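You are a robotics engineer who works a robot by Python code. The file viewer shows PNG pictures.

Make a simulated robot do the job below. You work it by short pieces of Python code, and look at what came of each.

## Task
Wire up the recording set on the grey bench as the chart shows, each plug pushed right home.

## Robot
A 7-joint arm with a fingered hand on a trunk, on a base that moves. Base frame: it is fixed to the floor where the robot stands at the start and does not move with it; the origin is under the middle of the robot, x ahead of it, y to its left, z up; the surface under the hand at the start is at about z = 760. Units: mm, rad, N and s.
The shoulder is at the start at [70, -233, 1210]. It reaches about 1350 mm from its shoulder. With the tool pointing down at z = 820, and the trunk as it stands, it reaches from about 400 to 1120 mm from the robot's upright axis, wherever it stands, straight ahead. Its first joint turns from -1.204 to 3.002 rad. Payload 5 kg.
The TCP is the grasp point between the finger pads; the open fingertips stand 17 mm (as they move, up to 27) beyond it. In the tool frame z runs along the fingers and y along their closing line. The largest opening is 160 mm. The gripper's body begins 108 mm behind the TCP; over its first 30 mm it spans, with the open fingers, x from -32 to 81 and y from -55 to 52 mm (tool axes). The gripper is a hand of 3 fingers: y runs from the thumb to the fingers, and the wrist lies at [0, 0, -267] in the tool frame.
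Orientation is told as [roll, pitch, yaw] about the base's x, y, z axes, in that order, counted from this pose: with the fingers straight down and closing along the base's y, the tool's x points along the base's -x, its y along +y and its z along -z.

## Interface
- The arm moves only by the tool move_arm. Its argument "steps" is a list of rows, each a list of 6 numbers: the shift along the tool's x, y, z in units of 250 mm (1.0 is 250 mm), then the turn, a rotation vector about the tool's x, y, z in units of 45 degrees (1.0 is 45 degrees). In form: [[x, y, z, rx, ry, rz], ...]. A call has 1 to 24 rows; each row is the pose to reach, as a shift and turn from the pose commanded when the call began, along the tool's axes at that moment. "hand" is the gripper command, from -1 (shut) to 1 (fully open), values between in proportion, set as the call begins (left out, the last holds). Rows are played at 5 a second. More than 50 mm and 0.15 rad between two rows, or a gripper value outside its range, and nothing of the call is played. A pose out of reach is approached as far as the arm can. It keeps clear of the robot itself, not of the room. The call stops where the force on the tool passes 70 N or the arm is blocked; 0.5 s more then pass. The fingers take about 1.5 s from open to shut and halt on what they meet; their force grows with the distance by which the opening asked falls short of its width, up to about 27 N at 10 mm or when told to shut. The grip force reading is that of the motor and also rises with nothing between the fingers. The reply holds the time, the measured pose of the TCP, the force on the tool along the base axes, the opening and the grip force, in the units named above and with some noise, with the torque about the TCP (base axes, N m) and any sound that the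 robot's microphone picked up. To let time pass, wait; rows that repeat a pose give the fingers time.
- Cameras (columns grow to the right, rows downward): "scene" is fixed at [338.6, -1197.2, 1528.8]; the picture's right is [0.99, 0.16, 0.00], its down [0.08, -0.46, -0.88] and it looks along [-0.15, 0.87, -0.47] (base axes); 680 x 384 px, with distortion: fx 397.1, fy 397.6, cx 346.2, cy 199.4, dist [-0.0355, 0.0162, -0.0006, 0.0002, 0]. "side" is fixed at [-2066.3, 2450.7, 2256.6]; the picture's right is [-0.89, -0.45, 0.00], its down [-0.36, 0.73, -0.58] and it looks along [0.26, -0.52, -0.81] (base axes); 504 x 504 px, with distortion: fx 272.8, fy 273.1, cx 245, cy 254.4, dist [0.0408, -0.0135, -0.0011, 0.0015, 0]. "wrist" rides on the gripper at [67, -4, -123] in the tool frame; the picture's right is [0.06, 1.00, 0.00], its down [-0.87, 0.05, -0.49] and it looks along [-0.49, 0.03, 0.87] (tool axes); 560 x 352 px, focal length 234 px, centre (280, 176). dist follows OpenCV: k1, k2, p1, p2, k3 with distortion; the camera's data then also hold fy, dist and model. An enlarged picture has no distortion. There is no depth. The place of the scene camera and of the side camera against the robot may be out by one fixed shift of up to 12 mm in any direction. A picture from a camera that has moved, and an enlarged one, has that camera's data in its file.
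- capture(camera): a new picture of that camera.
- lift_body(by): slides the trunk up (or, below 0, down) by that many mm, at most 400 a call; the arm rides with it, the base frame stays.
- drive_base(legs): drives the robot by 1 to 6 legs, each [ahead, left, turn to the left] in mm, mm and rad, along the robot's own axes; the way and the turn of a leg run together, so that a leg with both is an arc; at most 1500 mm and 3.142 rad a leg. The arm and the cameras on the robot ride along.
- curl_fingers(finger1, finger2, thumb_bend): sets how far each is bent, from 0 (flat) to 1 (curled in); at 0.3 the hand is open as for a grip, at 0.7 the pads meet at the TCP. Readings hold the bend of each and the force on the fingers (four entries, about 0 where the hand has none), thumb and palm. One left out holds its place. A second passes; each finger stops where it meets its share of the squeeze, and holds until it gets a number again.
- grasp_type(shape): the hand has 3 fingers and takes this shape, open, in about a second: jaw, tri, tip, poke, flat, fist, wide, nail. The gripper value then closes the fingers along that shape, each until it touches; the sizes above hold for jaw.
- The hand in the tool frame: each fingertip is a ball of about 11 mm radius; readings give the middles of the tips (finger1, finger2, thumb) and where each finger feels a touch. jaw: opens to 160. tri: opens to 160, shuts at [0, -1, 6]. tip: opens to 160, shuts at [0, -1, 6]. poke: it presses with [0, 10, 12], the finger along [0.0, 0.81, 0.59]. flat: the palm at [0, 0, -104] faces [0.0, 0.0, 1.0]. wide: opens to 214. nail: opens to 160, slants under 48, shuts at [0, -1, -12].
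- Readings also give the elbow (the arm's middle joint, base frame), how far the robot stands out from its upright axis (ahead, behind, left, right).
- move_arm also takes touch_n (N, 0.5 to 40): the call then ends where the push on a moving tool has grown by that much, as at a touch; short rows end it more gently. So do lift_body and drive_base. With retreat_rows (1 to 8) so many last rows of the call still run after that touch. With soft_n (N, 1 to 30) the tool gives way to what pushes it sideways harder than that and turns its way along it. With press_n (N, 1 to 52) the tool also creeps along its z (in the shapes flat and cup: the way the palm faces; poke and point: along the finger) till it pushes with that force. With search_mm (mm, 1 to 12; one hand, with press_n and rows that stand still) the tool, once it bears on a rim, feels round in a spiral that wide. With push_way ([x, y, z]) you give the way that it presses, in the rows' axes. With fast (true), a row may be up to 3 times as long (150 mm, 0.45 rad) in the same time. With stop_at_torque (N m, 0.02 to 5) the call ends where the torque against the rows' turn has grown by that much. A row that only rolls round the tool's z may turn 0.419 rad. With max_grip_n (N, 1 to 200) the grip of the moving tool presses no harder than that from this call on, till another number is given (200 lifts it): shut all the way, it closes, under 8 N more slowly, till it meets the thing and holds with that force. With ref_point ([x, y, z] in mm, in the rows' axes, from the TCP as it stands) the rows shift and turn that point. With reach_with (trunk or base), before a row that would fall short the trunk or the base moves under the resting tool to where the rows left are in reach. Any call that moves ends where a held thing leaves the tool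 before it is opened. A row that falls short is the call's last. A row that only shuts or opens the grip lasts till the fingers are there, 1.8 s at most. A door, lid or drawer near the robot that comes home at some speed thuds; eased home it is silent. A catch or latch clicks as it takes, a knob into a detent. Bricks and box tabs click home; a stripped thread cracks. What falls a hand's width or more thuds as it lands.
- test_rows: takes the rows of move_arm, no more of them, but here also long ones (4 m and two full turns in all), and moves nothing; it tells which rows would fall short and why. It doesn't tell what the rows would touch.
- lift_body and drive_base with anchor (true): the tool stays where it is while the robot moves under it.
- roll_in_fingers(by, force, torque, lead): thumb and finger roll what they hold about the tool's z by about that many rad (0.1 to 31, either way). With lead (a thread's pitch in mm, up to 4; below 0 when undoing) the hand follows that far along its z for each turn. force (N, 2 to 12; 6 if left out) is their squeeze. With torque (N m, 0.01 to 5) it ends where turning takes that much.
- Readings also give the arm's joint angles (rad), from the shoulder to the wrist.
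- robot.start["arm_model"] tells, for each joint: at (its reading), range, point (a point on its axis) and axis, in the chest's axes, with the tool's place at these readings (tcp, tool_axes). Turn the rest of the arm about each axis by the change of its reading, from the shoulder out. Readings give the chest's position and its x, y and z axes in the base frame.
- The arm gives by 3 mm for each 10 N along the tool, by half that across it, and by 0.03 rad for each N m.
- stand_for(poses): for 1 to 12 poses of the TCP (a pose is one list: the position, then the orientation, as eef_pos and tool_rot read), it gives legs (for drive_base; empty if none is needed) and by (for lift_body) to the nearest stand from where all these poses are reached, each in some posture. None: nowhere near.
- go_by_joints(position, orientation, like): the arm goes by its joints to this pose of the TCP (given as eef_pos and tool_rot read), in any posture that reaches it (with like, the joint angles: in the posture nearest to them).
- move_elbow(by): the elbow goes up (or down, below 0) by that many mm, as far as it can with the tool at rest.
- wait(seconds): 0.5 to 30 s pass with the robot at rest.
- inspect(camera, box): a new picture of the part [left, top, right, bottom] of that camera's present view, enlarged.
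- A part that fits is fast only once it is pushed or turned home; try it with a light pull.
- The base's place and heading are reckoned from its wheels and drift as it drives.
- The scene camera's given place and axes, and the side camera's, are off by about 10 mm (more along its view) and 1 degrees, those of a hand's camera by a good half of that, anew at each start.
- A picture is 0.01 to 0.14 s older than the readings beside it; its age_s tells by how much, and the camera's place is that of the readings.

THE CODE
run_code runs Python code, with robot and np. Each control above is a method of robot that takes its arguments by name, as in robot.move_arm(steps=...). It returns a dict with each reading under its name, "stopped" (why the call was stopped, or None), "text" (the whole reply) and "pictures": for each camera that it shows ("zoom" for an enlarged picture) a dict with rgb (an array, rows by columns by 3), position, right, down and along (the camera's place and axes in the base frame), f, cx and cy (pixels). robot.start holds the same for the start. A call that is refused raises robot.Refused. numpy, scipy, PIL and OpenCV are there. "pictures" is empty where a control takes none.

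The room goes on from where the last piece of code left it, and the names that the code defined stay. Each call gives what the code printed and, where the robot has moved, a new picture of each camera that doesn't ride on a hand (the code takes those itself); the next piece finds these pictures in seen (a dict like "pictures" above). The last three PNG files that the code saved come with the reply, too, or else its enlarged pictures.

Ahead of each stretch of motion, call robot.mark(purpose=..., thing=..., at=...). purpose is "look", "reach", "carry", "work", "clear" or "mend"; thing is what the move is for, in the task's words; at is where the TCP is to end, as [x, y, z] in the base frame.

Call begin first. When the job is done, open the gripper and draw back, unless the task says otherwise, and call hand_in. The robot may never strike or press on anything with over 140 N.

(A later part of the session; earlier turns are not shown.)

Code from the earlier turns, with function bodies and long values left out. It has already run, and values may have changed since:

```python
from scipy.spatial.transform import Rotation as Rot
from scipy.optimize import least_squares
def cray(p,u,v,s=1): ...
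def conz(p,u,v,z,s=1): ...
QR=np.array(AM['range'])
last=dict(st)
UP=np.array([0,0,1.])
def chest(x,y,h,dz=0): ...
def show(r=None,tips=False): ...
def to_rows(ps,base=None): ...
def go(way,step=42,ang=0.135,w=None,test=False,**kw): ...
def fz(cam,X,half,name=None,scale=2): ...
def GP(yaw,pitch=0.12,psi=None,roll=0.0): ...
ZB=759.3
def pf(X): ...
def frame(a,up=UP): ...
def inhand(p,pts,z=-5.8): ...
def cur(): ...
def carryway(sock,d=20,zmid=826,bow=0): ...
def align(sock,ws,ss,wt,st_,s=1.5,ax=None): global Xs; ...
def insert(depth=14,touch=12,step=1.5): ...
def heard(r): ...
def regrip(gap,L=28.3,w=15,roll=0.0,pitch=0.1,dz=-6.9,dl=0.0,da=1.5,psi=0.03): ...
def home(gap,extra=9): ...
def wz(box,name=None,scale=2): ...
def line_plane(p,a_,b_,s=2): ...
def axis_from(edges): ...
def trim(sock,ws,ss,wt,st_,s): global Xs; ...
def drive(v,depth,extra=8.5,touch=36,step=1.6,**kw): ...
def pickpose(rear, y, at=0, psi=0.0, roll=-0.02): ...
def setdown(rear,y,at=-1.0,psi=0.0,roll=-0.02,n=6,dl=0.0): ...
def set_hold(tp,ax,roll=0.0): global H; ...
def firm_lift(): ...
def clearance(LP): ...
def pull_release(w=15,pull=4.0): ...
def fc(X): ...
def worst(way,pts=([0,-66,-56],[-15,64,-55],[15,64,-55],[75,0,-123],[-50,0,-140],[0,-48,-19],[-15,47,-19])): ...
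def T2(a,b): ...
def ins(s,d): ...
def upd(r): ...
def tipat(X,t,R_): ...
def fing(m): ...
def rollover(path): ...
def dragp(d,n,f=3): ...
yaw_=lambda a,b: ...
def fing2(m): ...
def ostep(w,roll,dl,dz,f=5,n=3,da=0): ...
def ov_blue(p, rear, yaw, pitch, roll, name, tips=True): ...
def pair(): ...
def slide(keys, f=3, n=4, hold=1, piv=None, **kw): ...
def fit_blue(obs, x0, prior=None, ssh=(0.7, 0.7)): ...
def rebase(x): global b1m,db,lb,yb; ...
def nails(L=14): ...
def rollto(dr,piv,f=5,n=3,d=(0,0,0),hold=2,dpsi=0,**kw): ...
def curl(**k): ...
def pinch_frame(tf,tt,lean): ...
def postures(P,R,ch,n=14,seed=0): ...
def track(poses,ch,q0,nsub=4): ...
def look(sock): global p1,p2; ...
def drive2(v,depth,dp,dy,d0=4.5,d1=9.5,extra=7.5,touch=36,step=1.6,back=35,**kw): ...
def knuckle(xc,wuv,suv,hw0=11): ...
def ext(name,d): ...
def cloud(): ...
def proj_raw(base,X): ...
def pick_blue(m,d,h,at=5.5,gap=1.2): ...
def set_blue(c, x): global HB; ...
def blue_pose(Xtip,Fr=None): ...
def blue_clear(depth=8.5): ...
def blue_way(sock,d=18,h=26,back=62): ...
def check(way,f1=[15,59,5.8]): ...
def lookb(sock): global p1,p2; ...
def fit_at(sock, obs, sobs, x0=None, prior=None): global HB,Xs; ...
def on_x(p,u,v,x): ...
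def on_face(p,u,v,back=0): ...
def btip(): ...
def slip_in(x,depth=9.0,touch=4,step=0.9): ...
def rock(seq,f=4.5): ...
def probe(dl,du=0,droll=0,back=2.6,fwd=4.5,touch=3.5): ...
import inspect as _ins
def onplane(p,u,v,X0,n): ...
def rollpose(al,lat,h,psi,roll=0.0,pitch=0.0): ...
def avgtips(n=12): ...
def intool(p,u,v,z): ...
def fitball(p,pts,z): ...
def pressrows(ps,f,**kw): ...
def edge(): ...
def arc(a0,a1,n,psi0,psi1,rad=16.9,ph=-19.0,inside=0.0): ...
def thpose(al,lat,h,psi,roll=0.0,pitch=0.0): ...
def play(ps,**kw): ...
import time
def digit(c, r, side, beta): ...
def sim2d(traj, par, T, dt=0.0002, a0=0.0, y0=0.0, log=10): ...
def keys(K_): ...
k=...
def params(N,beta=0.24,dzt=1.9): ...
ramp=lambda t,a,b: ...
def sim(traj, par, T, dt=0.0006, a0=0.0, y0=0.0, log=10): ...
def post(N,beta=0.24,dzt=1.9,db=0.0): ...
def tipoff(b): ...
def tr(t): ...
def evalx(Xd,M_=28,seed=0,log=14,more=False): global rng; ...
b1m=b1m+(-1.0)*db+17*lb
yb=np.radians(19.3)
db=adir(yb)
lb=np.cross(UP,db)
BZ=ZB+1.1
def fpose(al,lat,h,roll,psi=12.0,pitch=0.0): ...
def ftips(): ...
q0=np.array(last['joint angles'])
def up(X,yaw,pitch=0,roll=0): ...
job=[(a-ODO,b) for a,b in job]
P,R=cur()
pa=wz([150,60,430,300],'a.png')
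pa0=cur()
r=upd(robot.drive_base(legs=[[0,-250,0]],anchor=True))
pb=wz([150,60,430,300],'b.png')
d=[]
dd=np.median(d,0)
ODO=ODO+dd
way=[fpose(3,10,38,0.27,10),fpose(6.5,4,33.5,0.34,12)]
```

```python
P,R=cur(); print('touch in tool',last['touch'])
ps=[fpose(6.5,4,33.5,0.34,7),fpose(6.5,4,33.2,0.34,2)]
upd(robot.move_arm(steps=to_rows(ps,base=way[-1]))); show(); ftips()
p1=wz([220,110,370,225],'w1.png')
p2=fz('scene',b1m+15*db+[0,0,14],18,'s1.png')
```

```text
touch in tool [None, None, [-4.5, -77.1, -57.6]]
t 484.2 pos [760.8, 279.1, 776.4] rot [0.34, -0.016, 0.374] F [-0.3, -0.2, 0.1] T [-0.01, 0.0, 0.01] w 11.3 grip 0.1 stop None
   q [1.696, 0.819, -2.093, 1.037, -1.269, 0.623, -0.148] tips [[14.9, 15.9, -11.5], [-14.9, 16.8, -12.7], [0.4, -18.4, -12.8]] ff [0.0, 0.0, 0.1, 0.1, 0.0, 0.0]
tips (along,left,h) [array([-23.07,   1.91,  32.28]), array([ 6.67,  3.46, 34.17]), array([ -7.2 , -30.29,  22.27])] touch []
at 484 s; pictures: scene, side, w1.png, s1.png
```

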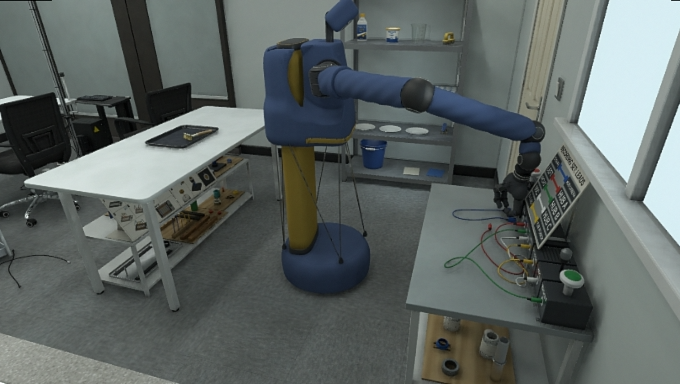

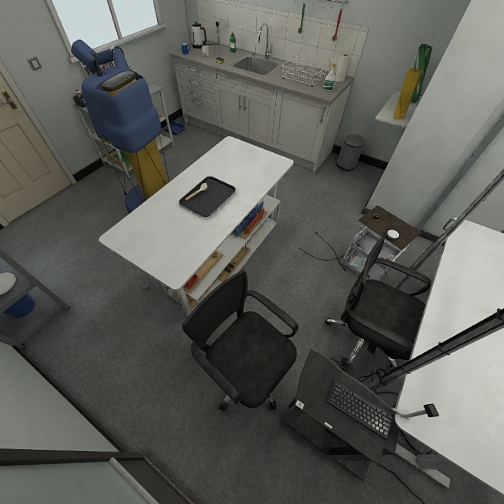

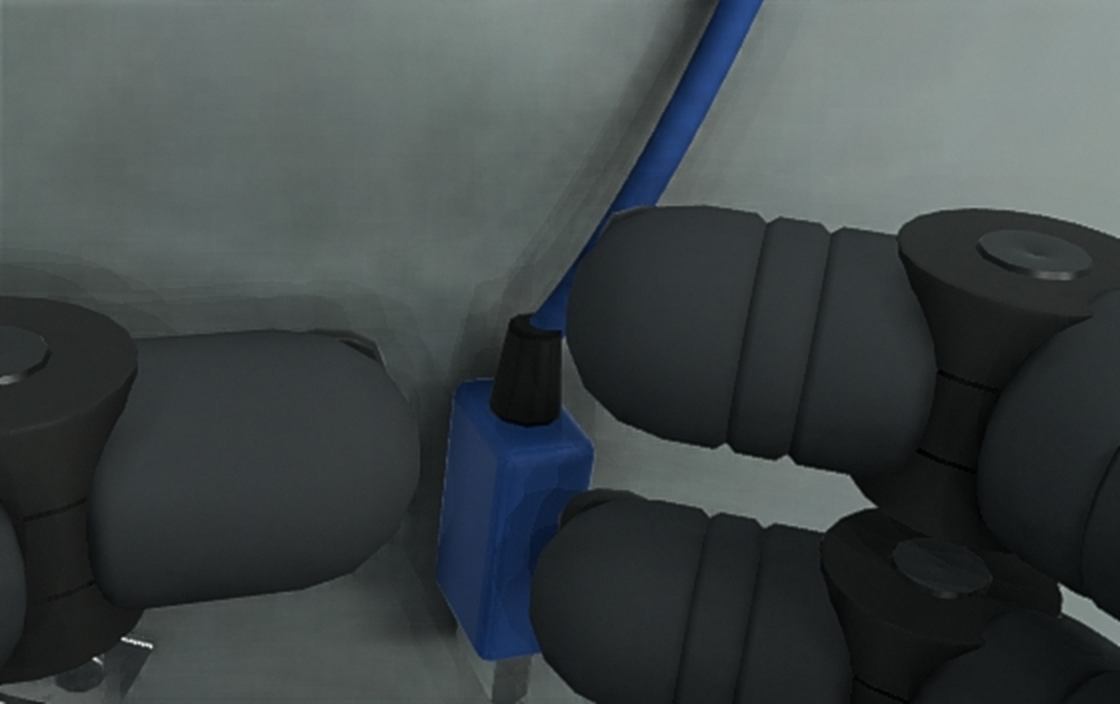

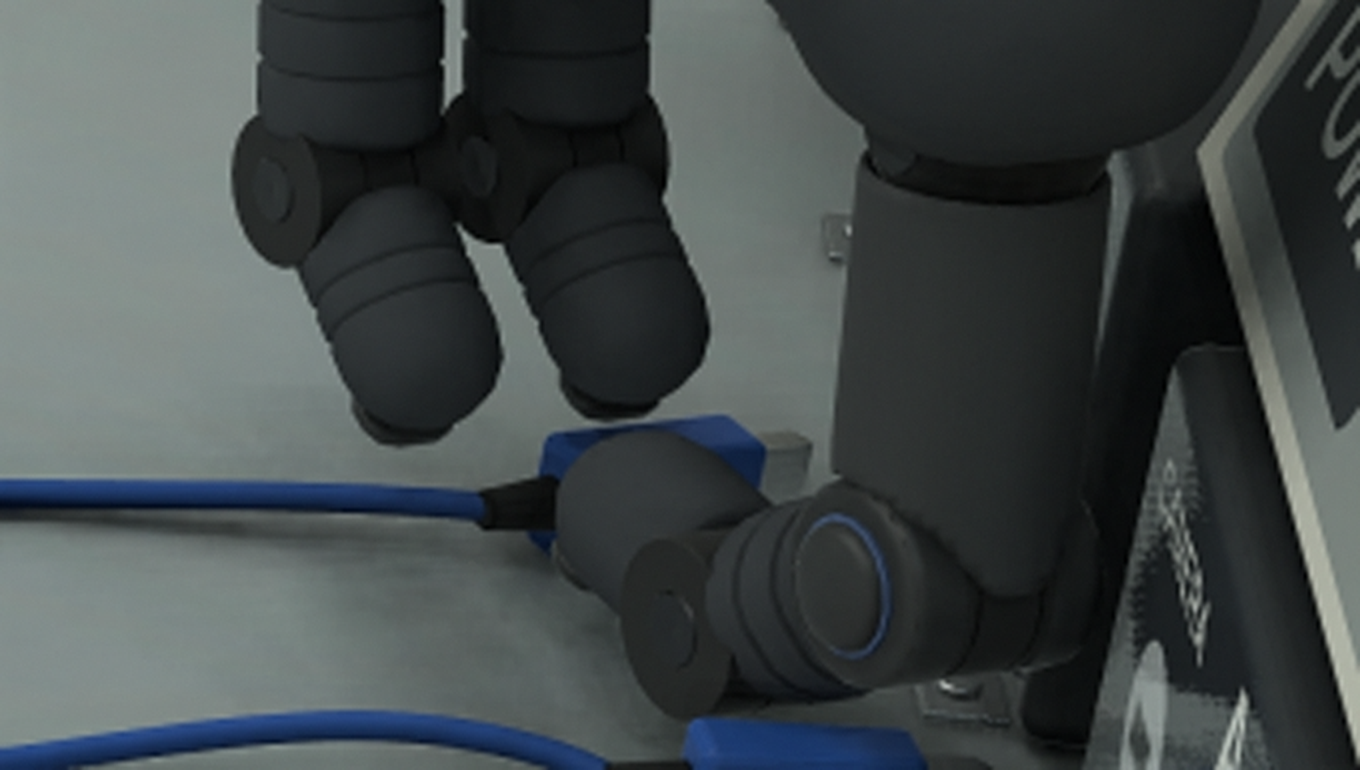

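```python
obs=[(p1,548,462,(0.4,7.6,0)),(p1,505,468,(0.4,7.6,4.6)),(p1,591,456,(0.4,7.6,-4.6)),(p1,484,656,(27.1,7.6,4.6)),(p1,535,324,(-9.7,0,0)),(p1,527,404,(0,0,0)),(p1,457,386,(0.4,-7.6,4.6)),(p1,440,580,(27.1,-7.6,4.6)),
     (p2,483,510,(-9.7,0,0)),(p2,722,418,(27.1,7.6,-4.6)),(p2,549,436,(0.4,7.6,-4.6)),(p2,762,447,(27.1,7.6,4.6))]
c,x=fit_blue(obs,[0,0,0,yb,0,np.pi/2],prior={4:(0,0.01),5:(np.pi/2,0.01)},ssh=(2,0.8))
ov_blue(p1,c,x[3],x[4],x[5],'a.png')
print('f2 ball from the picture'); fitball(p1,[(531,600),(535,635),(554,676),(541,555),(575,520),(585,700)],-11.9)
o_,d_=cray(p1,560,520,2); print('nail edge',intool(p1,560,520,-0.6))
def fitball2(p,pts,z,x0):
    def f(x):
        X=p['Pt']+p['Rt']@np.array([x[0],x[1],z]); return [np.linalg.norm(np.cross(X-o,d))-x[2] for o,d in (cray(p,u,v,2) for u,v in pts)]
    s=least_squares(f,x0); print(s.x.round(1),np.round(s.fun,2))
fitball2(p1,[(419,440),(417,492),(395,543),(352,575),(408,402),(370,360),(300,590)],-13,[0,-18,11])
```

```text
rear [ 0.37 -0.3   0.42] yaw,pitch,roll [20.62  0.39 90.06] shift [-2.33  0.68] res [ 0.25 -1.68  0.57 -1.86 -0.24 -1.47  0.01  0.93 -0.5   1.92 -0.89  1.98  0.42 -0.02  0.15 -0.32  0.61 -0.31  0.55 -0.44 -1.27 -0.13  0.37  0.37 -1.17  0.85
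  0.69  0.1 ]
f2 ball from the picture
[-16.28  15.76  10.24] [-0.09 -0.1   0.12  0.16 -0.06 -0.04]
nail edge [-14.25   8.86  -0.6 ]
[ -1.2 -17.2  11.5] [-0.08 -0.1   0.16 -0.07  0.1  -0.02 -0.  ]
at 484 s; pictures: a.png
```

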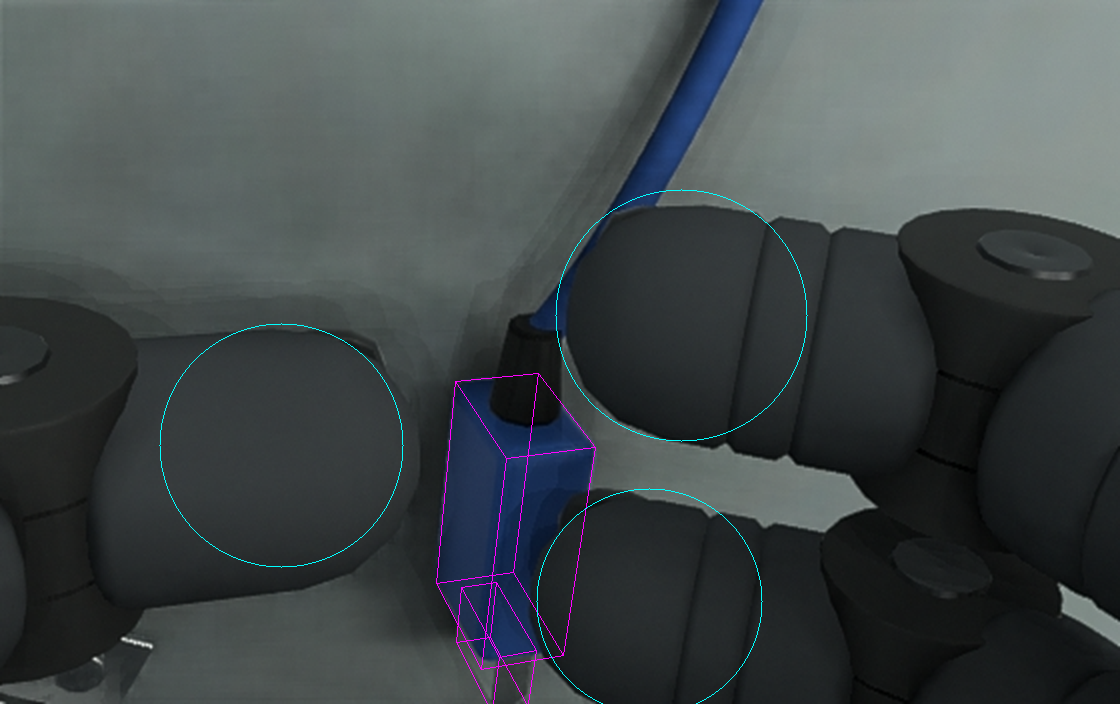

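```python
rebase(x); F2=np.array([-16.3,15.8,-11.9])
def f2pos():
    P,R=cur(); v=frame(db).T@(P+R@F2-[b1m[0],b1m[1],BZ]); print('f2 ball',v.round(1)); return v
f2pos()
robot.mark(purpose='work',thing='blue plug: tip it flat between the fingertips',at=list(fpose(6.5,22,15,0)[0]))
P1,R1=fpose(6.5,4.1,30.2,0.34,2); P,R=cur()
def pressrows(ps,f,base=None,**kw):
    R=cur()[1]; r=upd(robot.move_arm(steps=to_rows(ps,base),press_n=f,push_way=[float(v) for v in R.T@-UP],**kw)); show(); f2pos(); ftips(); return r
pressrows([(P1+[0,0,1.5],R1)]+[(P1,R1)]*4,5.0)
p1=wz([220,110,370,225],'w1.png')
```

```text
f2 ball [ 7.8  3.  33.1]
t 485.6 pos [759.0, 280.8, 772.0] rot [0.34, -0.012, 0.388] F [-0.2, 0.6, 6.2] T [0.04, -0.1, -0.01] w 11.6 grip 0.0 stop None
   q [1.691, 0.81, -2.1, 1.028, -1.269, 0.627, -0.166] tips [[14.9, 15.9, -11.5], [-14.9, 16.8, -12.7], [0.4, -18.4, -12.8]] ff [0.0, 6.5, 0.0, 0.0, 0.4, 0.0]
f2 ball [ 7.1  5.4 28.1]
tips (along,left,h) [array([-24.1 ,   4.65,  27.4 ]), array([ 5.65,  5.99, 29.2 ]), array([ -8.5 , -27.68,  17.41])] touch [None, array([ 1.62,  1.67, 17.6 ]), array([-10.  , -74.57,  16.66])]
at 486 s; pictures: scene, side, w1.png
```

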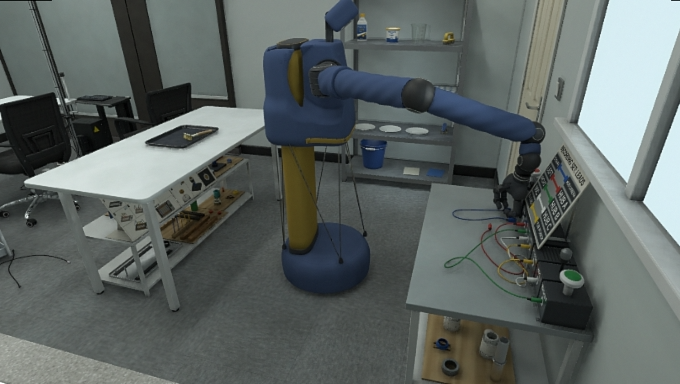

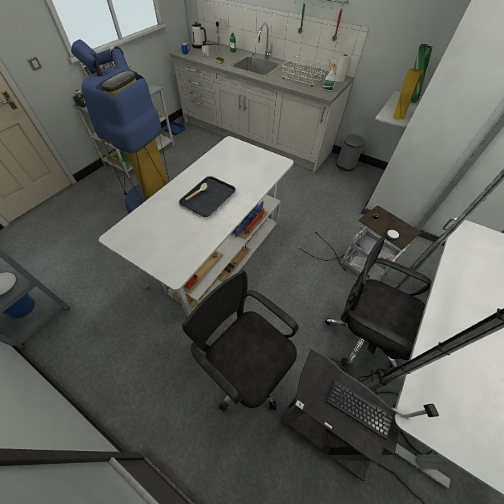

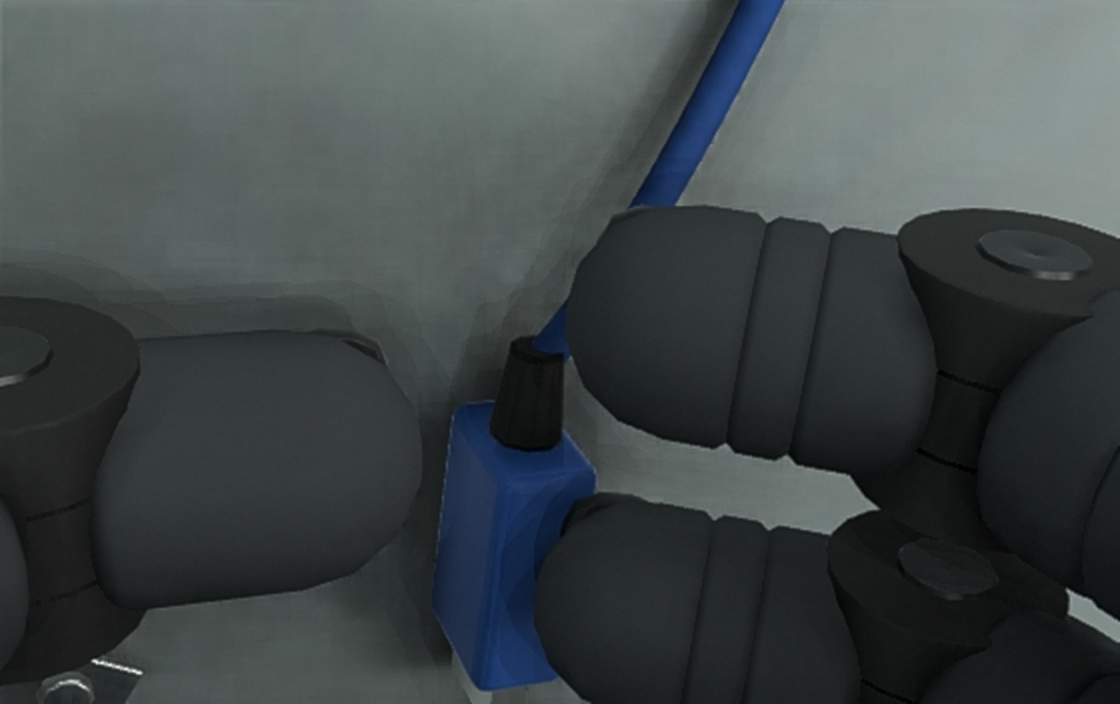

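```python
def dragflat(psi0=2,psi1=12,upto=10):
    v=f2pos(); T_=[0,2,4,6,8,10]; ps=[]
    for i in range(1,upto+1):
        f=lambda a:float(np.interp(i,T_,a))
        ps.append(fpose(v[0],v[1]+f([0,4.3,9.3,14.3,17.9,18.2]),v[2]+f([0,-0.15,-1.9,-5.6,-9.1,-11.5]),f([.34,.34,.34,.29,.18,0]),psi0+(psi1-psi0)*f([0,0.1,0.4,0.8,1,1])))
    return pressrows(ps+[ps[-1]]*2,5.5)
dragflat()
p1=wz([220,110,370,225],'w1.png')
p2=fz('scene',b1m+15*db+[0,0,14],18,'s1.png')
```

```text
f2 ball [ 7.1  5.4 28.1]
t 488.4 pos [759.3, 291.0, 760.0] rot [-0.001, 0.005, 0.568] F [-1.7, 1.8, 5.8] T [0.04, 0.13, -0.05] w 11.4 grip 0.0 stop None
   q [1.756, 0.836, -2.128, 1.311, -1.199, 0.218, -0.089] tips [[14.9, 15.9, -11.5], [-14.9, 16.8, -12.7], [0.4, -18.4, -12.8]] ff [0.1, 0.0, 0.1, 0.0, 0.6, 0.0]
f2 ball [ 7.1 22.5 12.8]
tips (along,left,h) [array([-23.48,  16.08,  12.62]), array([ 5.48, 23.16, 13.64]), array([ -2.16, -14.45,  13.87])] touch [None, None, array([-3.05, -3.09, 13.35])]
at 489 s; pictures: scene, side, w1.png, s1.png
```

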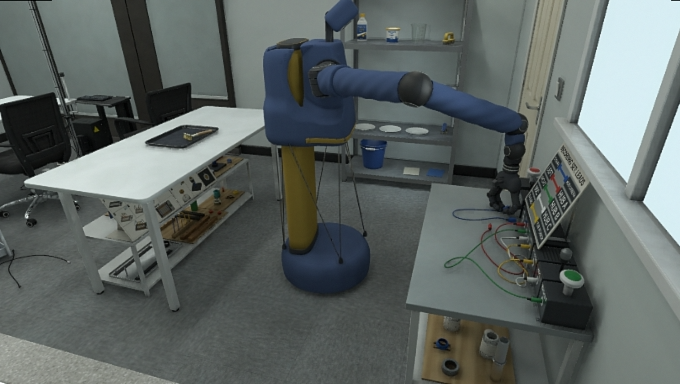

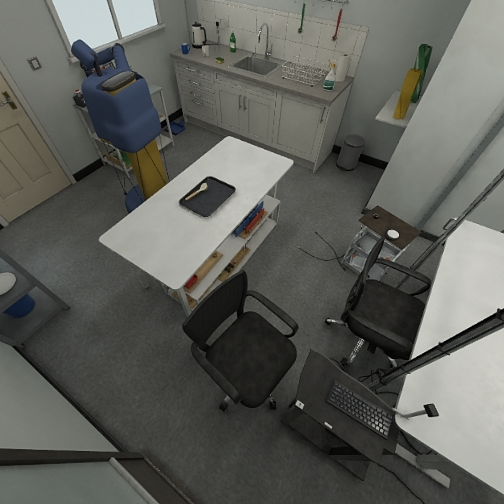

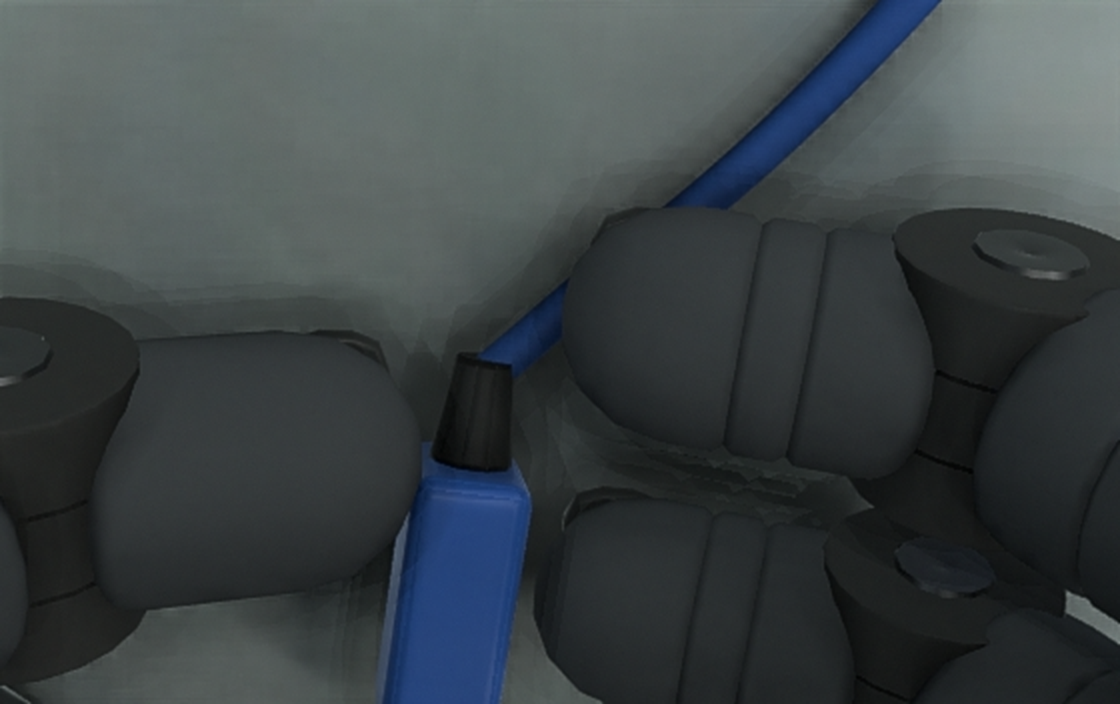

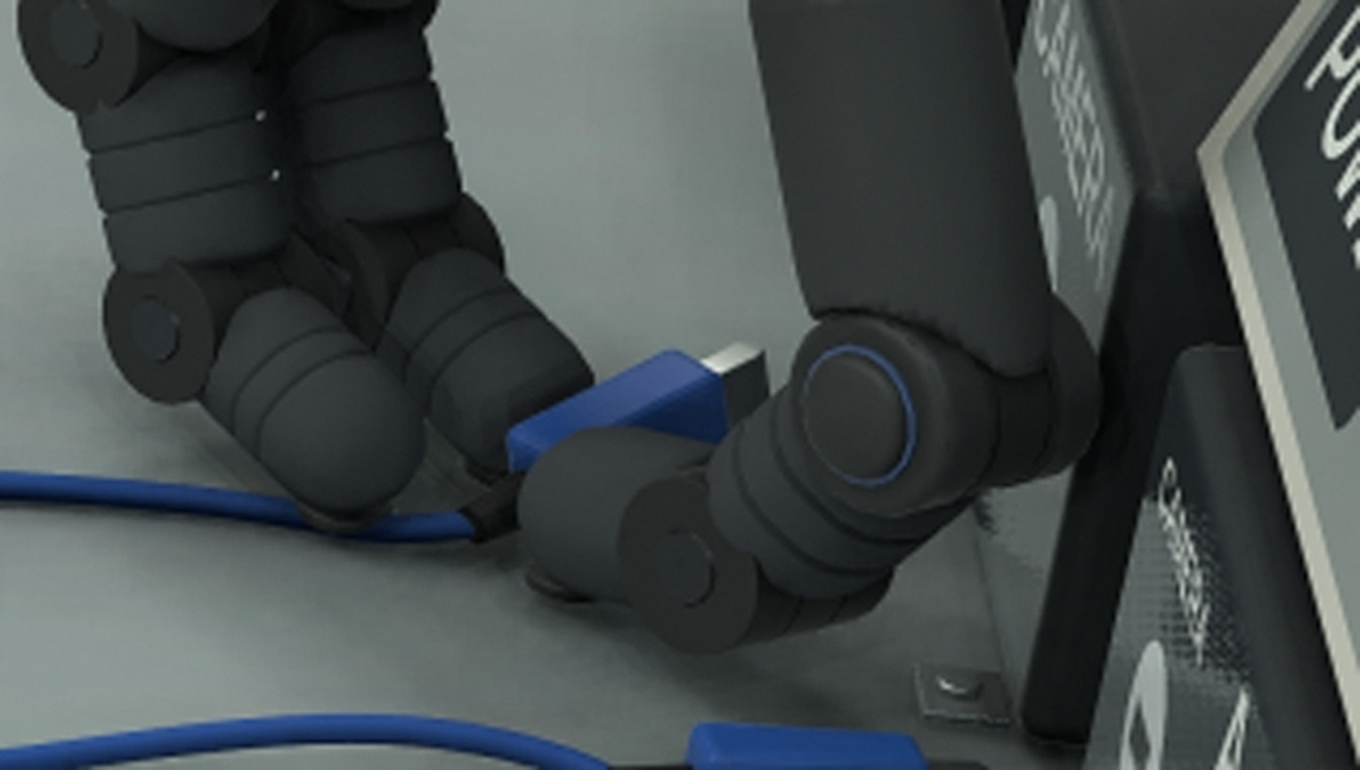

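```python
p1=wz([255,125,345,185],'w1.png')
p2=fz('scene',b1m-12*db+8*lb+[0,0,0],9,'s1.png')
p3=fz('side',b1m,14,'s2.png')
for u,v in [(0,0)]: pass
```

```text
at 489 s; pictures: w1.png, s1.png, s2.png
```

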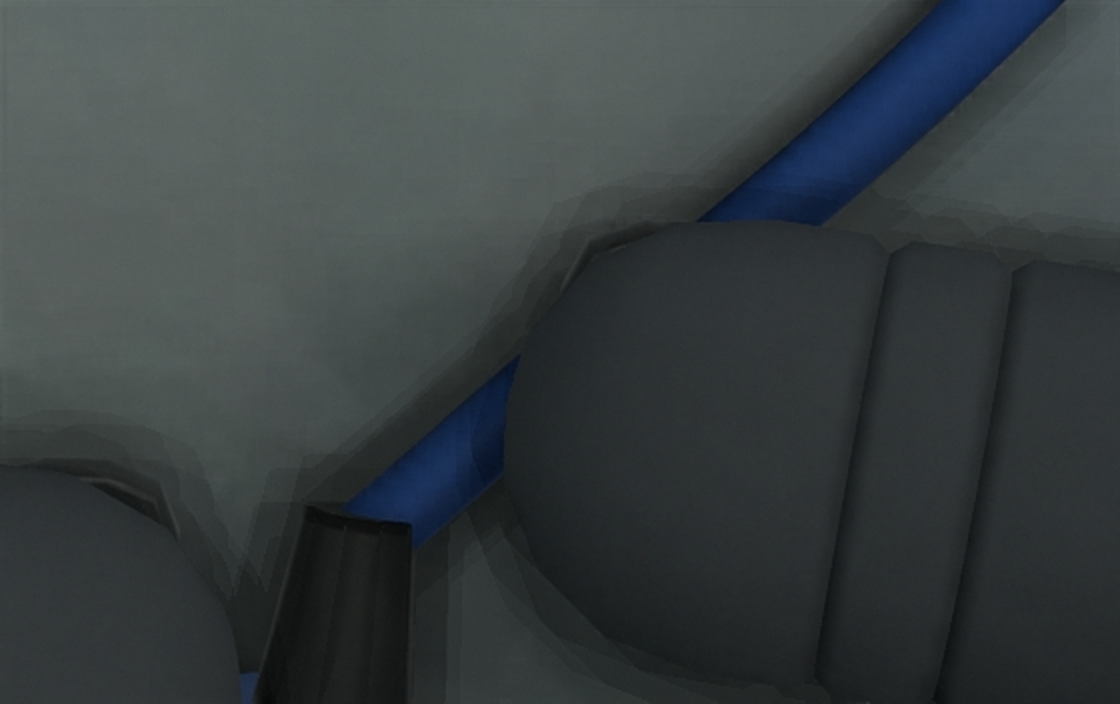

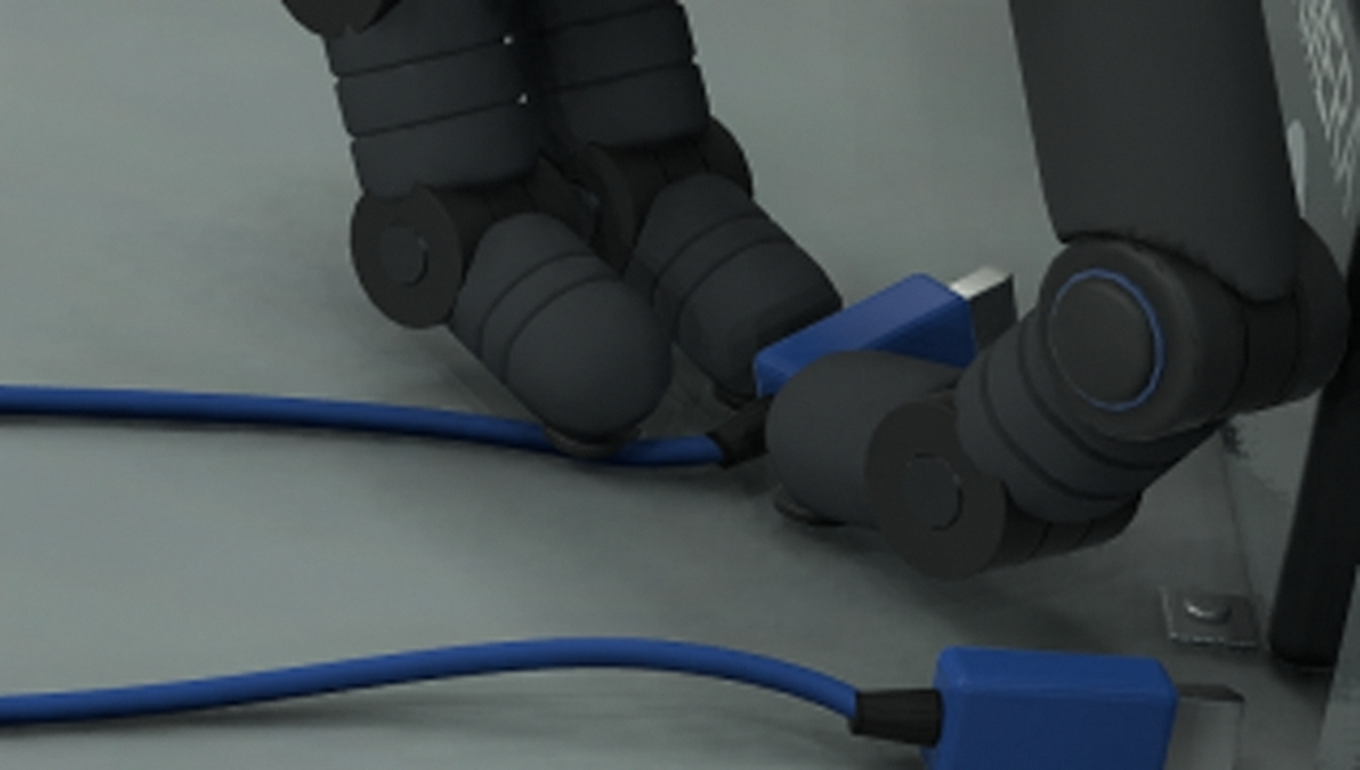

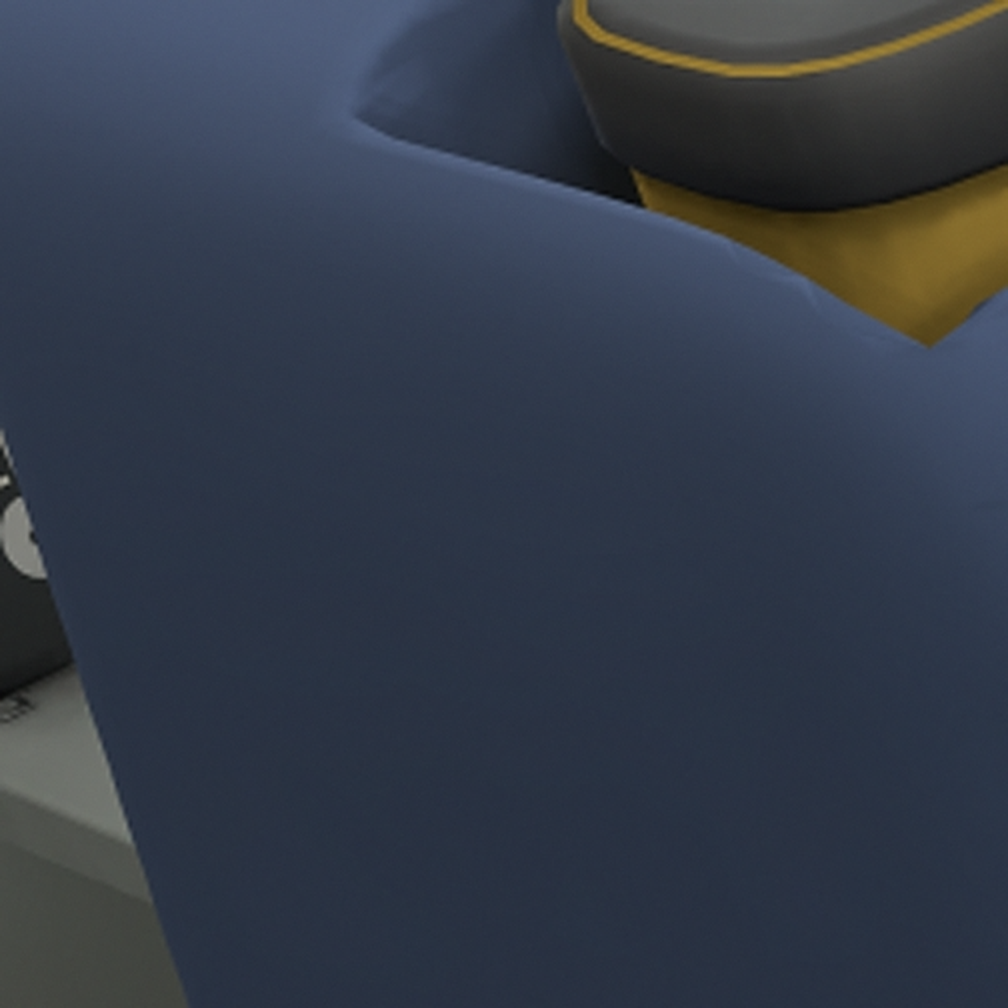

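```python
src=_ins.getsource(sim)
src=src.replace("cor=np.array([5+8j,-5+8j,-5-8j,5-8j])[:,None]","rho=par['rho']; cor=np.array([1,-1,-1,1])[:,None]*(5-rho)+1j*np.array([1,1,-1,-1])[:,None]*(8-rho)")
src=src.replace("ox=np.abs(l.real)-5; oz=np.abs(l.imag)-8;","ox=np.abs(l.real)-5+rho; oz=np.abs(l.imag)-8+rho;").replace("rad-np.maximum(ox,oz),-1)","rad+rho-np.maximum(ox,oz),-1)")
src=src.replace("X=np.vstack([C,np.tile(C,(4,1)),A+nr*rad])","X=np.vstack([C-1j*rho,np.tile(C,(4,1))-rho*(d/L).reshape(16,N),A+nr*rad])").replace("pen=np.vstack([-C.imag,(rad[:,None]-L).reshape(16,N),pe])","pen=np.vstack([rho-C.imag,(rad[:,None]+rho-L).reshape(16,N),pe])")
exec(src)
rng=np.random.default_rng(5); N=900
pp=params(N); pp['mb']=rng.uniform(0.4,1.0,N); pp['mn']=rng.uniform(0.08,0.6,N); pp['mp']=rng.uniform(0.6,1.5,N); pp['k']=np.minimum(pp['W']*8*np.exp(rng.uniform(0.5,3,N))/1.57,7); pp['db']=np.zeros(N); pp['rho']=np.where(rng.uniform(size=N)<0.5,0,rng.uniform(0.5,1.8,N)); pp['drag']=pp['W']*rng.uniform(0,0.6,N); pp['g']=rng.uniform(0.3,2,N)
t0=time.time()
o1=sim(keys(k),pp,2.4)
ez=rng.uniform(-0.5,0.5,N); T_=[0,0.3,0.7,1.1,1.5,1.9,2.3]
def tr4(t):
    f=lambda a:np.interp(t,T_,a); return 4.4+ez+f([0,0,4.3,9.3,14.3,17.9,18.2]),29.2-2*min(1,t/0.1)+f([0,0,-0.15,-1.9,-5.6,-9.1,-11.5]),f([.34,.34,.34,.34,.29,.18,0]),35,5.5*(t>0.15)
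o4=sim(tr4,pp,2.7)
pj=dict(pp); pj['beta']=np.zeros(N)+0.42; pj['dzt']=np.ones(N)
def tr2(t): return -3+2*ez+33*ramp(t,0.5,2.5),29.5-1.0*min(1,t/0.1)-4*ramp(t,0.5,2.5),0.13,23,3.3*(t>0.15)
o2=sim(tr2,pj,2.7); print(time.time()-t0)
k1=(abs(o1[-1,:,0]-20)<8)&(o1[-1,:,1]>17); k4=o4[-1,:,0]<25; k2=o2[-1,:,0]>70
print(k1.sum(),k4.sum(),k2.sum(),(k4&k2).sum(),(k1&k2).sum(),(k1&k4).sum(),(k1&k2&k4).sum())
for nm,m in [('1',k1),('4',k4),('2',k2),('2&4',k2&k4),('slide1&2&4',k2&k4&(o1[-1,:,0]<35))]:
    if m.any(): print(nm,m.sum(),{k_:np.percentile(pp[k_][m],[5,50,95]).round(2).tolist() for k_ in('mb','mn','mp','k','rho')},np.percentile((pp['k']*1.57/pp['W']/8)[m],[5,50,95]).round(1))
```

```text
38.417919874191284
75 201 742 122 67 20 15
1 75 {'mb': [0.48, 0.69, 0.86], 'mn': [0.09, 0.23, 0.48], 'mp': [0.61, 0.98, 1.4], 'k': [1.52, 5.45, 7.0], 'rho': [0.0, 0.54, 1.74]} [ 4.3 10.6 17.7]
4 201 {'mb': [0.41, 0.52, 0.78], 'mn': [0.09, 0.21, 0.5], 'mp': [0.63, 1.03, 1.44], 'k': [0.82, 1.99, 7.0], 'rho': [0.0, 0.62, 1.72]} [ 2.4  6.1 15.5]
2 742 {'mb': [0.5, 0.75, 0.98], 'mn': [0.1, 0.33, 0.56], 'mp': [0.64, 1.05, 1.46], 'k': [0.56, 2.2, 7.0], 'rho': [0.0, 0.61, 1.7]} [ 1.8  5.3 15.8]
2&4 122 {'mb': [0.44, 0.6, 0.83], 'mn': [0.09, 0.19, 0.47], 'mp': [0.64, 1.01, 1.43], 'k': [0.82, 1.96, 7.0], 'rho': [0.0, 1.15, 1.74]} [ 2.1  6.1 15.8]
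slide1&2&4 55 {'mb': [0.47, 0.57, 0.72], 'mn': [0.09, 0.18, 0.36], 'mp': [0.63, 1.0, 1.43], 'k': [1.68, 3.9, 7.0], 'rho': [0.0, 0.91, 1.74]} [ 6.   9.7 17.5]
at 489 s; pictures: none, as the robot has not moved
```

```python
m=k2&k4&(o1[-1,:,0]<35); POST={k_:v[m] for k_,v in pp.items()}
TK=0.3+0.4*np.arange(9)
def evalx(Xd,M_=26,seed=0,log=20,T=4.0):
    rg=np.random.default_rng(seed); nd=len(Xd); i=rg.integers(0,len(POST['mb']),M_); p={k_:v[i].copy() for k_,v in POST.items()}
    p['g']=rg.uniform(0.3,2.2,M_); p['beta']=rg.uniform(0.18,0.3,M_); p['dzt']=rg.uniform(0.6,2.2,M_); p['mp']=rg.uniform(0.7,1.4,M_)
    er=[rg.uniform(-1,1,M_) for _ in range(4)]
    par={k_:np.tile(v,nd) for k_,v in p.items()}; X=np.repeat(Xd,M_,0); e=[np.tile(v,nd) for v in er]
    y0,D0,pr=X[:,0]+0.8*e[1],X[:,1]+e[2],X[:,2]+0.8*e[0]; Y=np.c_[0*y0,np.cumsum(X[:,3:11],1)]; Zz=np.c_[0*y0,np.cumsum(X[:,11:19],1)]; Ro=np.c_[X[:,19],X[:,19],X[:,19],X[:,19],X[:,20:24],0*y0]
    b=par['beta']+Ro[:,0]; cy=-5+par['rho']; z0=16-par['rho']+(10.1+par['rho']-(cy-y0)*np.sin(b))/np.cos(b); z0=np.minimum(z0,16-tipoff(b)[1])
    def tr(t):
        w=np.array([np.interp(t,TK,np.eye(9)[i]) for i in range(9)])
        return y0+Y@w,z0-pr/3*min(1,t/0.1)+Zz@w,Ro@w,D0,pr*(t>0.15)
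    o=sim(tr,par,T,log=log); a=o[-1,:,0]
    sc=np.exp(-((a-90)/9)**2)+0.25*(o[:,:,0].max(0)>80)-0.03*np.maximum(0,o[:,:,5].max(0)-9)
    return sc.reshape(nd,M_).mean(1),o,par
mu_=np.array([-4,34.5,3.5, 4.5,4.5,4.5,4.5,3.5,2.5,2,1, -0.3,-0.5,-1.2,-2.5,-2.5,-2,-2.5,-2.5, 0.33,0.3,0.25,0.18,0.09]); sd=np.array([1,1,0.6]+[0.9]*8+[0.5]*8+[0.04]*5)
def cem(n,seed0):
    global mu_,sd
    t0=time.time()
    for it in range(n):
        r_=np.random.default_rng(seed0+it); Xd=mu_+sd*r_.standard_normal((30,len(mu_))); Xd[0]=mu_; Xd[:,19:]=np.minimum(Xd[:,19:],[0.36,0.32,0.27,0.2,0.12])
        sc,o,par=evalx(Xd,seed=seed0+it); i=np.argsort(-sc)[:6]; print(it,round(sc[0],2),sc[i].round(2),round(time.time()-t0)); mu_=0.3*mu_+0.7*Xd[i].mean(0); sd=0.75*sd+0.25*Xd[i].std(0)
    print(mu_.round(2))
sc,o,par=evalx(mu_[None],M_=100); print(sc); print(np.percentile(o[:,:,0],[10,30,50,70,90],axis=1).T.round(0).tolist()); print(np.median(o,1).round(1))
cem(3,200)
```

```text
[0.93]
[[-0.0, -0.0, -0.0, 0.0, 0.0], [-0.0, 0.0, 1.0, 1.0, 1.0], [1.0, 3.0, 3.0, 4.0, 14.0], [1.0, 10.0, 11.0, 21.0, 25.0], [1.0, 15.0, 28.0, 31.0, 34.0], [2.0, 22.0, 37.0, 40.0, 43.0], [2.0, 29.0, 46.0, 48.0, 52.0], [2.0, 39.0, 55.0, 58.0, 68.0], [3.0, 48.0, 70.0, 75.0, 83.0], [3.0, 64.0, 85.0, 89.0, 90.0], [3.0, 79.0, 90.0, 90.0, 90.0], [4.0, 88.0, 90.0, 90.0, 91.0], [3.0, 89.0, 90.0, 91.0, 91.0], [3.0, 89.0, 91.0, 91.0, 92.0], [3.0, 89.0, 91.0, 91.0, 92.0], [3.0, 89.0, 91.0, 91.0, 92.0], [3.0, 89.0, 91.0, 91.0, 92.0], [3.0, 89.0, 91.0, 91.0, 92.0], [2.0, 89.0, 91.0, 91.0, 92.0], [2.0, 90.0, 91.0, 91.0, 92.0], [2.0, 90.0, 91.0, 91.0, 91.0]]
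[[ 0.   0.   8.  -4.1 28.3  0.   0. ]
 [ 0.6  0.1  7.9 -4.2 27.8  2.3 -0.8]
 [ 3.4  0.7  7.9 -3.2 27.8  3.4 -1.6]
 [11.3  3.   8.3 -0.9 27.9  3.7 -1.3]
 [27.8  5.   8.5  1.5 27.7  3.8 -0.3]
 [37.2  6.4  8.4  3.8 27.5  3.7  0.1]
 [46.4  7.6  8.2  6.1 27.1  3.6  0.3]
 [54.6  9.6  7.9  8.3 26.2  2.8  0. ]
 [70.  11.5  7.2 10.5 24.4  2.8 -0.1]
 [85.4 12.6  5.4 12.7 23.2  3.7 -0.3]
 [89.7 13.   4.8 14.6 22.6  5.4 -0.8]
 [90.1 13.   4.8 16.3 22.4  6.3 -1. ]
 [90.4 13.1  4.7 17.8 22.2  6.7 -1. ]
 [90.6 13.1  4.7 19.1 22.   6.6 -1.1]
 [90.8 13.1  4.7 20.2 21.8  6.8 -1.1]
 [91.  13.1  4.7 21.2 21.6  7.2 -1.1]
 [91.  13.1  4.7 22.  21.3  7.2 -1. ]
 [91.  13.1  4.7 22.5 21.1  7.2 -0.9]
 [90.9 13.1  4.8 22.8 21.   6.3 -0.9]
 [90.7 13.1  4.8 22.8 21.2  5.1 -0.8]
 [90.6 13.1  4.8 22.8 21.3  4.5 -0.8]]
0 1.12 [1.18 1.18 1.17 1.16 1.15 1.15] 16
1 0.96 [1.   0.99 0.99 0.99 0.99 0.98] 32
2 1.15 [1.2  1.2  1.2  1.19 1.19 1.19] 52
[-4.98 34.99  2.88  4.76  4.59  3.83  4.1   3.95  1.9   1.21  0.82 -0.12 -0.66 -1.2  -2.88 -2.48 -2.11 -1.66 -2.38  0.3   0.29  0.26  0.14  0.12]
at 489 s; pictures: none, as the robot has not moved
```

```python
MU1=mu_.copy()
TK2=0.3+0.4*np.arange(5)
def eval2(Xd,M_=30,seed=0,log=18,steps=1):
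    rg=np.random.default_rng(seed); nd=len(Xd); i=rg.integers(0,len(POST['mb']),M_); p={k_:v[i].copy() for k_,v in POST.items()}
    p['g']=rg.uniform(0.3,2.2,M_); p['beta']=rg.uniform(0.18,0.3,M_); p['dzt']=rg.uniform(0.6,2.2,M_); p['mp']=rg.uniform(0.7,1.4,M_)
    er=[rg.uniform(-1,1,M_) for _ in range(4)]
    par={k_:np.tile(v,nd) for k_,v in p.items()}; X=np.repeat(Xd,M_,0); e=[np.tile(v,nd) for v in er]
    D0,pr=X[:,0]+0.8*e[2],X[:,1]+0.8*e[0]; Y=np.c_[0*D0,np.cumsum(X[:,2:6],1)]; Zz=np.c_[0*D0,np.cumsum(X[:,6:10],1)]; Ro=np.c_[X[:,10:14],0*D0]
    oy,oz=tipoff(par['beta']+Ro[:,0]); y0=5-oy+0.8*e[1]; dD=38.4-X[:,0]
    def tr(t):
        w=np.array([np.interp(t,TK2,np.eye(5)[i]) for i in range(5)]); s=ramp(t,2.45,2.55)
        return y0+Y@w+dD/2*s,10-oz-pr/3*min(1,t/0.1)+Zz@w-X[:,14]*ramp(t,2.3+0.1*e[3],2.6+0.1*e[3]),Ro@w,D0+dD*s,pr*(t>0.15)
    o=sim(tr,par,3.6,log=log,a0=np.pi/2); a=o[-1,:,0]; aw=o[11,:,0]
    sc=0.5*np.exp(-((aw-90)/12)**2)*(o[11,:,4]<19.5)+np.exp(-((a-90)/14)**2)*(o[-1,:,4]<15)-0.02*np.maximum(0,o[:,:,5].max(0)-10)
    return sc.reshape(nd,M_).mean(1),o,par
mu2=np.array([33.5,4, 3,2.5,2,1, -0.5,-2,-2,-1.5, 0.24,0.24,0.2,0.1, 3.0]); sd2=np.array([1.3,0.8]+[0.9]*4+[0.8]*4+[0.04]*4+[1.0])
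t0=time.time()
for it in range(5):
    r_=np.random.default_rng(300+it); Xd=mu2+sd2*r_.standard_normal((26,len(mu2))); Xd[0]=mu2; Xd[:,10:14]=np.minimum(Xd[:,10:14],[0.27,0.27,0.22,0.14]); Xd[:,0]=np.minimum(Xd[:,0],35.3)
    sc,o,par=eval2(Xd,seed=it); i=np.argsort(-sc)[:6]; print(it,round(sc[0],2),sc[i].round(2),round(time.time()-t0)); mu2=0.3*mu2+0.7*Xd[i].mean(0); sd2=0.75*sd2+0.25*Xd[i].std(0)
print(mu2.round(2))
sc,o,par=eval2(mu2[None],M_=120,seed=77); print(sc); print(np.percentile(o[:,:,0],[5,15,50,90],axis=1).round(0)); print(np.median(o,1).round(1))
```

```text
0 0.01 [0.27 0.2  0.19 0.15 0.11 0.11] 19
1 0.12 [0.3  0.27 0.2  0.19 0.19 0.16] 38
2 0.32 [0.37 0.35 0.34 0.33 0.32 0.28] 53
3 0.15 [0.31 0.31 0.26 0.25 0.24 0.23] 71
4 0.29 [0.45 0.4  0.3  0.29 0.29 0.27] 90
[32.75  4.16  4.16  4.12  2.24  2.25 -0.64 -1.27 -2.51 -1.83  0.22  0.26  0.21  0.08  3.46]
[0.28]
[[ 90.  90.  91.  49.  40.  42.  44.  48.  51.  53.  54.  54.  54.   7.   0.  -0.   0.  -0.   0.]
 [ 90.  90.  91.  73.  72.  75.  78.  81.  85.  89.  89.  89.  88.  54.   5.   3.   3.   3.   2.]
 [ 90.  90.  91.  97. 107. 116. 109. 102. 102. 104. 105. 105. 105.  71.  60.  60.  60.  59.  58.]
 [ 90.  90.  95. 109. 120. 130. 138. 141. 145. 147. 149. 149. 148. 143. 146. 148. 149. 149. 150.]]
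[[ 90.    0.    5.    8.7  22.9   0.   -0. ]
 [ 90.3   0.    4.9   8.7  22.5   3.1   0.3]
 [ 91.2   0.2   4.8   9.6  22.4   3.8  -0.7]
 [ 97.3   0.7   6.1  11.7  22.3   4.2  -0.2]
 [107.2   1.9   7.   13.8  21.8   4.1   0.1]
 [116.3   3.2   7.8  15.9  20.9   3.9   0.5]
 [109.4   3.9   8.   17.5  19.6   3.8  -0.1]
 [102.1   4.1   7.3  18.6  17.9   3.7  -0.3]
 [101.7   4.5   7.5  19.6  16.7   3.9  -1.3]
 [103.9   5.    7.7  20.6  16.    4.3  -1.9]
 [105.1   5.3   7.8  21.1  15.7   4.3  -2.1]
 [105.1   5.3   7.8  21.1  15.7   4.2  -2. ]
 [104.8   5.3   7.6  21.1  15.4   6.1  -2.2]
 [ 71.4   4.5   7.6  24.1  13.    3.1   0. ]
 [ 59.9   3.7   8.4  24.2  12.2   3.7   0. ]
 [ 60.4   3.3   8.2  24.2  12.    3.8   0. ]
 [ 60.2   3.3   8.2  24.2  11.9   3.9  -0. ]
 [ 59.4   3.3   8.2  24.3  11.9   4.   -0. ]
 [ 58.5   3.3   8.1  24.3  11.9   4.   -0. ]]
at 489 s; pictures: none, as the robot has not moved
```

```python
def eval3(Xd,M_=40,seed=0,log=16):
    rg=np.random.default_rng(seed); nd=len(Xd); i=rg.integers(0,len(POST['mb']),M_); p={k_:v[i].copy() for k_,v in POST.items()}
    p['beta']=rg.uniform(0.18,0.3,M_); p['dzt']=rg.uniform(0.6,2.2,M_); p['mp']=rg.uniform(0.7,1.4,M_)
    er=[rg.uniform(-1,1,M_) for _ in range(4)]
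    par={k_:np.tile(v,nd) for k_,v in p.items()}; X=np.repeat(Xd,M_,0); e=[np.tile(v,nd) for v in er]
    D0=X[:,0]+0.6*e[2]; o_=0*D0; oy,oz=tipoff(par['beta']+0.22)
    Y=np.c_[5-oy,X[:,1:6]]; Zz=np.c_[10-oz+0.2,X[:,6:11]]; Ro=np.c_[o_+0.22,o_+0.22,np.minimum(0.2,(Zz[:,2:]-11.8)/37)]; T_=0.2+0.5*np.arange(6)
    def tr(t):
        w=np.array([np.interp(t,T_,np.eye(6)[i]) for i in range(6)])
        return Y@w+0.7*e[1],Zz@w+0.4*e[0],Ro@w,D0,0
    o=sim(tr,par,3.2,log=log,a0=np.pi/2); a=o[-1,:,0]
    sc=np.exp(-((a-90)/20)**2)-0.02*np.maximum(0,o[:,:,5].max(0)-8)
    return sc.reshape(nd,M_).mean(1),o,par
mu3=np.array([37, 12,14,16,17.5,18.3, 22.8,19.5,17.3,15,13]); sd3=np.array([0.6]+[0.9]*5+[0.6]*5)
t0=time.time()
for it in range(6):
    r_=np.random.default_rng(400+it); Xd=mu3+sd3*r_.standard_normal((20,len(mu3))); Xd[0]=mu3; Xd[:,10]=np.minimum(Xd[:,10],14.3)
    sc,o,par=eval3(Xd,seed=it); i=np.argsort(-sc)[:5]; print(it,round(sc[0],2),sc[i].round(2),round(time.time()-t0)); mu3=0.3*mu3+0.7*Xd[i].mean(0); sd3=0.8*sd3+0.2*Xd[i].std(0)
print(mu3.round(2))
sc,o,par=eval3(mu3[None],M_=160,seed=77); print(sc); print(np.percentile(o[:,:,0],[5,15,50,90],axis=1).round(0)); print(np.median(o,1).round(1))
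```

```text
0 0.03 [0.07 0.05 0.03 0.03 0.02] 19
1 0.03 [0.15 0.09 0.08 0.07 0.05] 39
2 0.05 [0.14 0.08 0.08 0.08 0.06] 59
3 0.11 [0.36 0.36 0.22 0.18 0.16] 79
4 0.13 [0.29 0.28 0.26 0.25 0.23] 99
5 0.18 [0.29 0.26 0.25 0.24 0.23] 120
[35.8  10.12 13.14 17.35 18.84 18.2  22.22 18.66 17.96 15.24 13.51]
[0.26]
[[ 90.  86.  88.  90.  87.   9.   3.   3.   3.   3.   1.   0.   0.  -0.  -0.  -0.  -0.]
 [ 90.  87.  89.  90.  90.  31.   9.   6.   6.   5.   3.   2.   1.   0.   0.   0.   0.]
 [ 90.  88.  90.  90.  91.  93. 101. 112. 121.  85.  54.  54.  55.  56.  57.  57.  57.]
 [ 90.  90.  90.  91.  94. 101. 110. 121. 132. 134. 135. 133. 131. 130. 130. 130. 130.]]
[[ 90.    0.    5.    8.6  23.2   0.    0. ]
 [ 88.2  -0.1   5.2   8.6  23.3   0.4  -0.1]
 [ 89.8   0.    5.    9.2  23.    0.6  -0.1]
 [ 90.2   0.    4.9   9.8  22.8   1.3  -0.2]
 [ 90.8   0.1   4.9  10.7  22.4   3.1  -0.3]
 [ 92.9   0.3   5.6  11.9  21.9   5.6  -0. ]
 [100.6   1.    6.2  13.2  21.3   8.3   0. ]
 [111.8   2.3   7.4  15.   20.9   7.5   1.3]
 [121.2   3.5   8.2  16.8  20.1   6.    2. ]
 [ 85.3   1.5   8.3  17.8  17.7   0.2   0. ]
 [ 54.1   1.3   8.2  18.4  16.5   0.4  -0.1]
 [ 54.2   1.3   8.1  18.9  15.5   0.7  -0.3]
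 [ 55.    1.1   8.   18.7  14.9   1.1   0. ]
 [ 56.2   0.8   8.   18.5  14.4   1.5   0. ]
 [ 56.8   0.6   8.   18.4  14.1   1.7   0. ]
 [ 56.8   0.6   8.   18.4  14.1   1.7   0. ]
 [ 56.8   0.6   8.   18.4  14.1   1.7   0. ]]
at 489 s; pictures: none, as the robot has not moved
```

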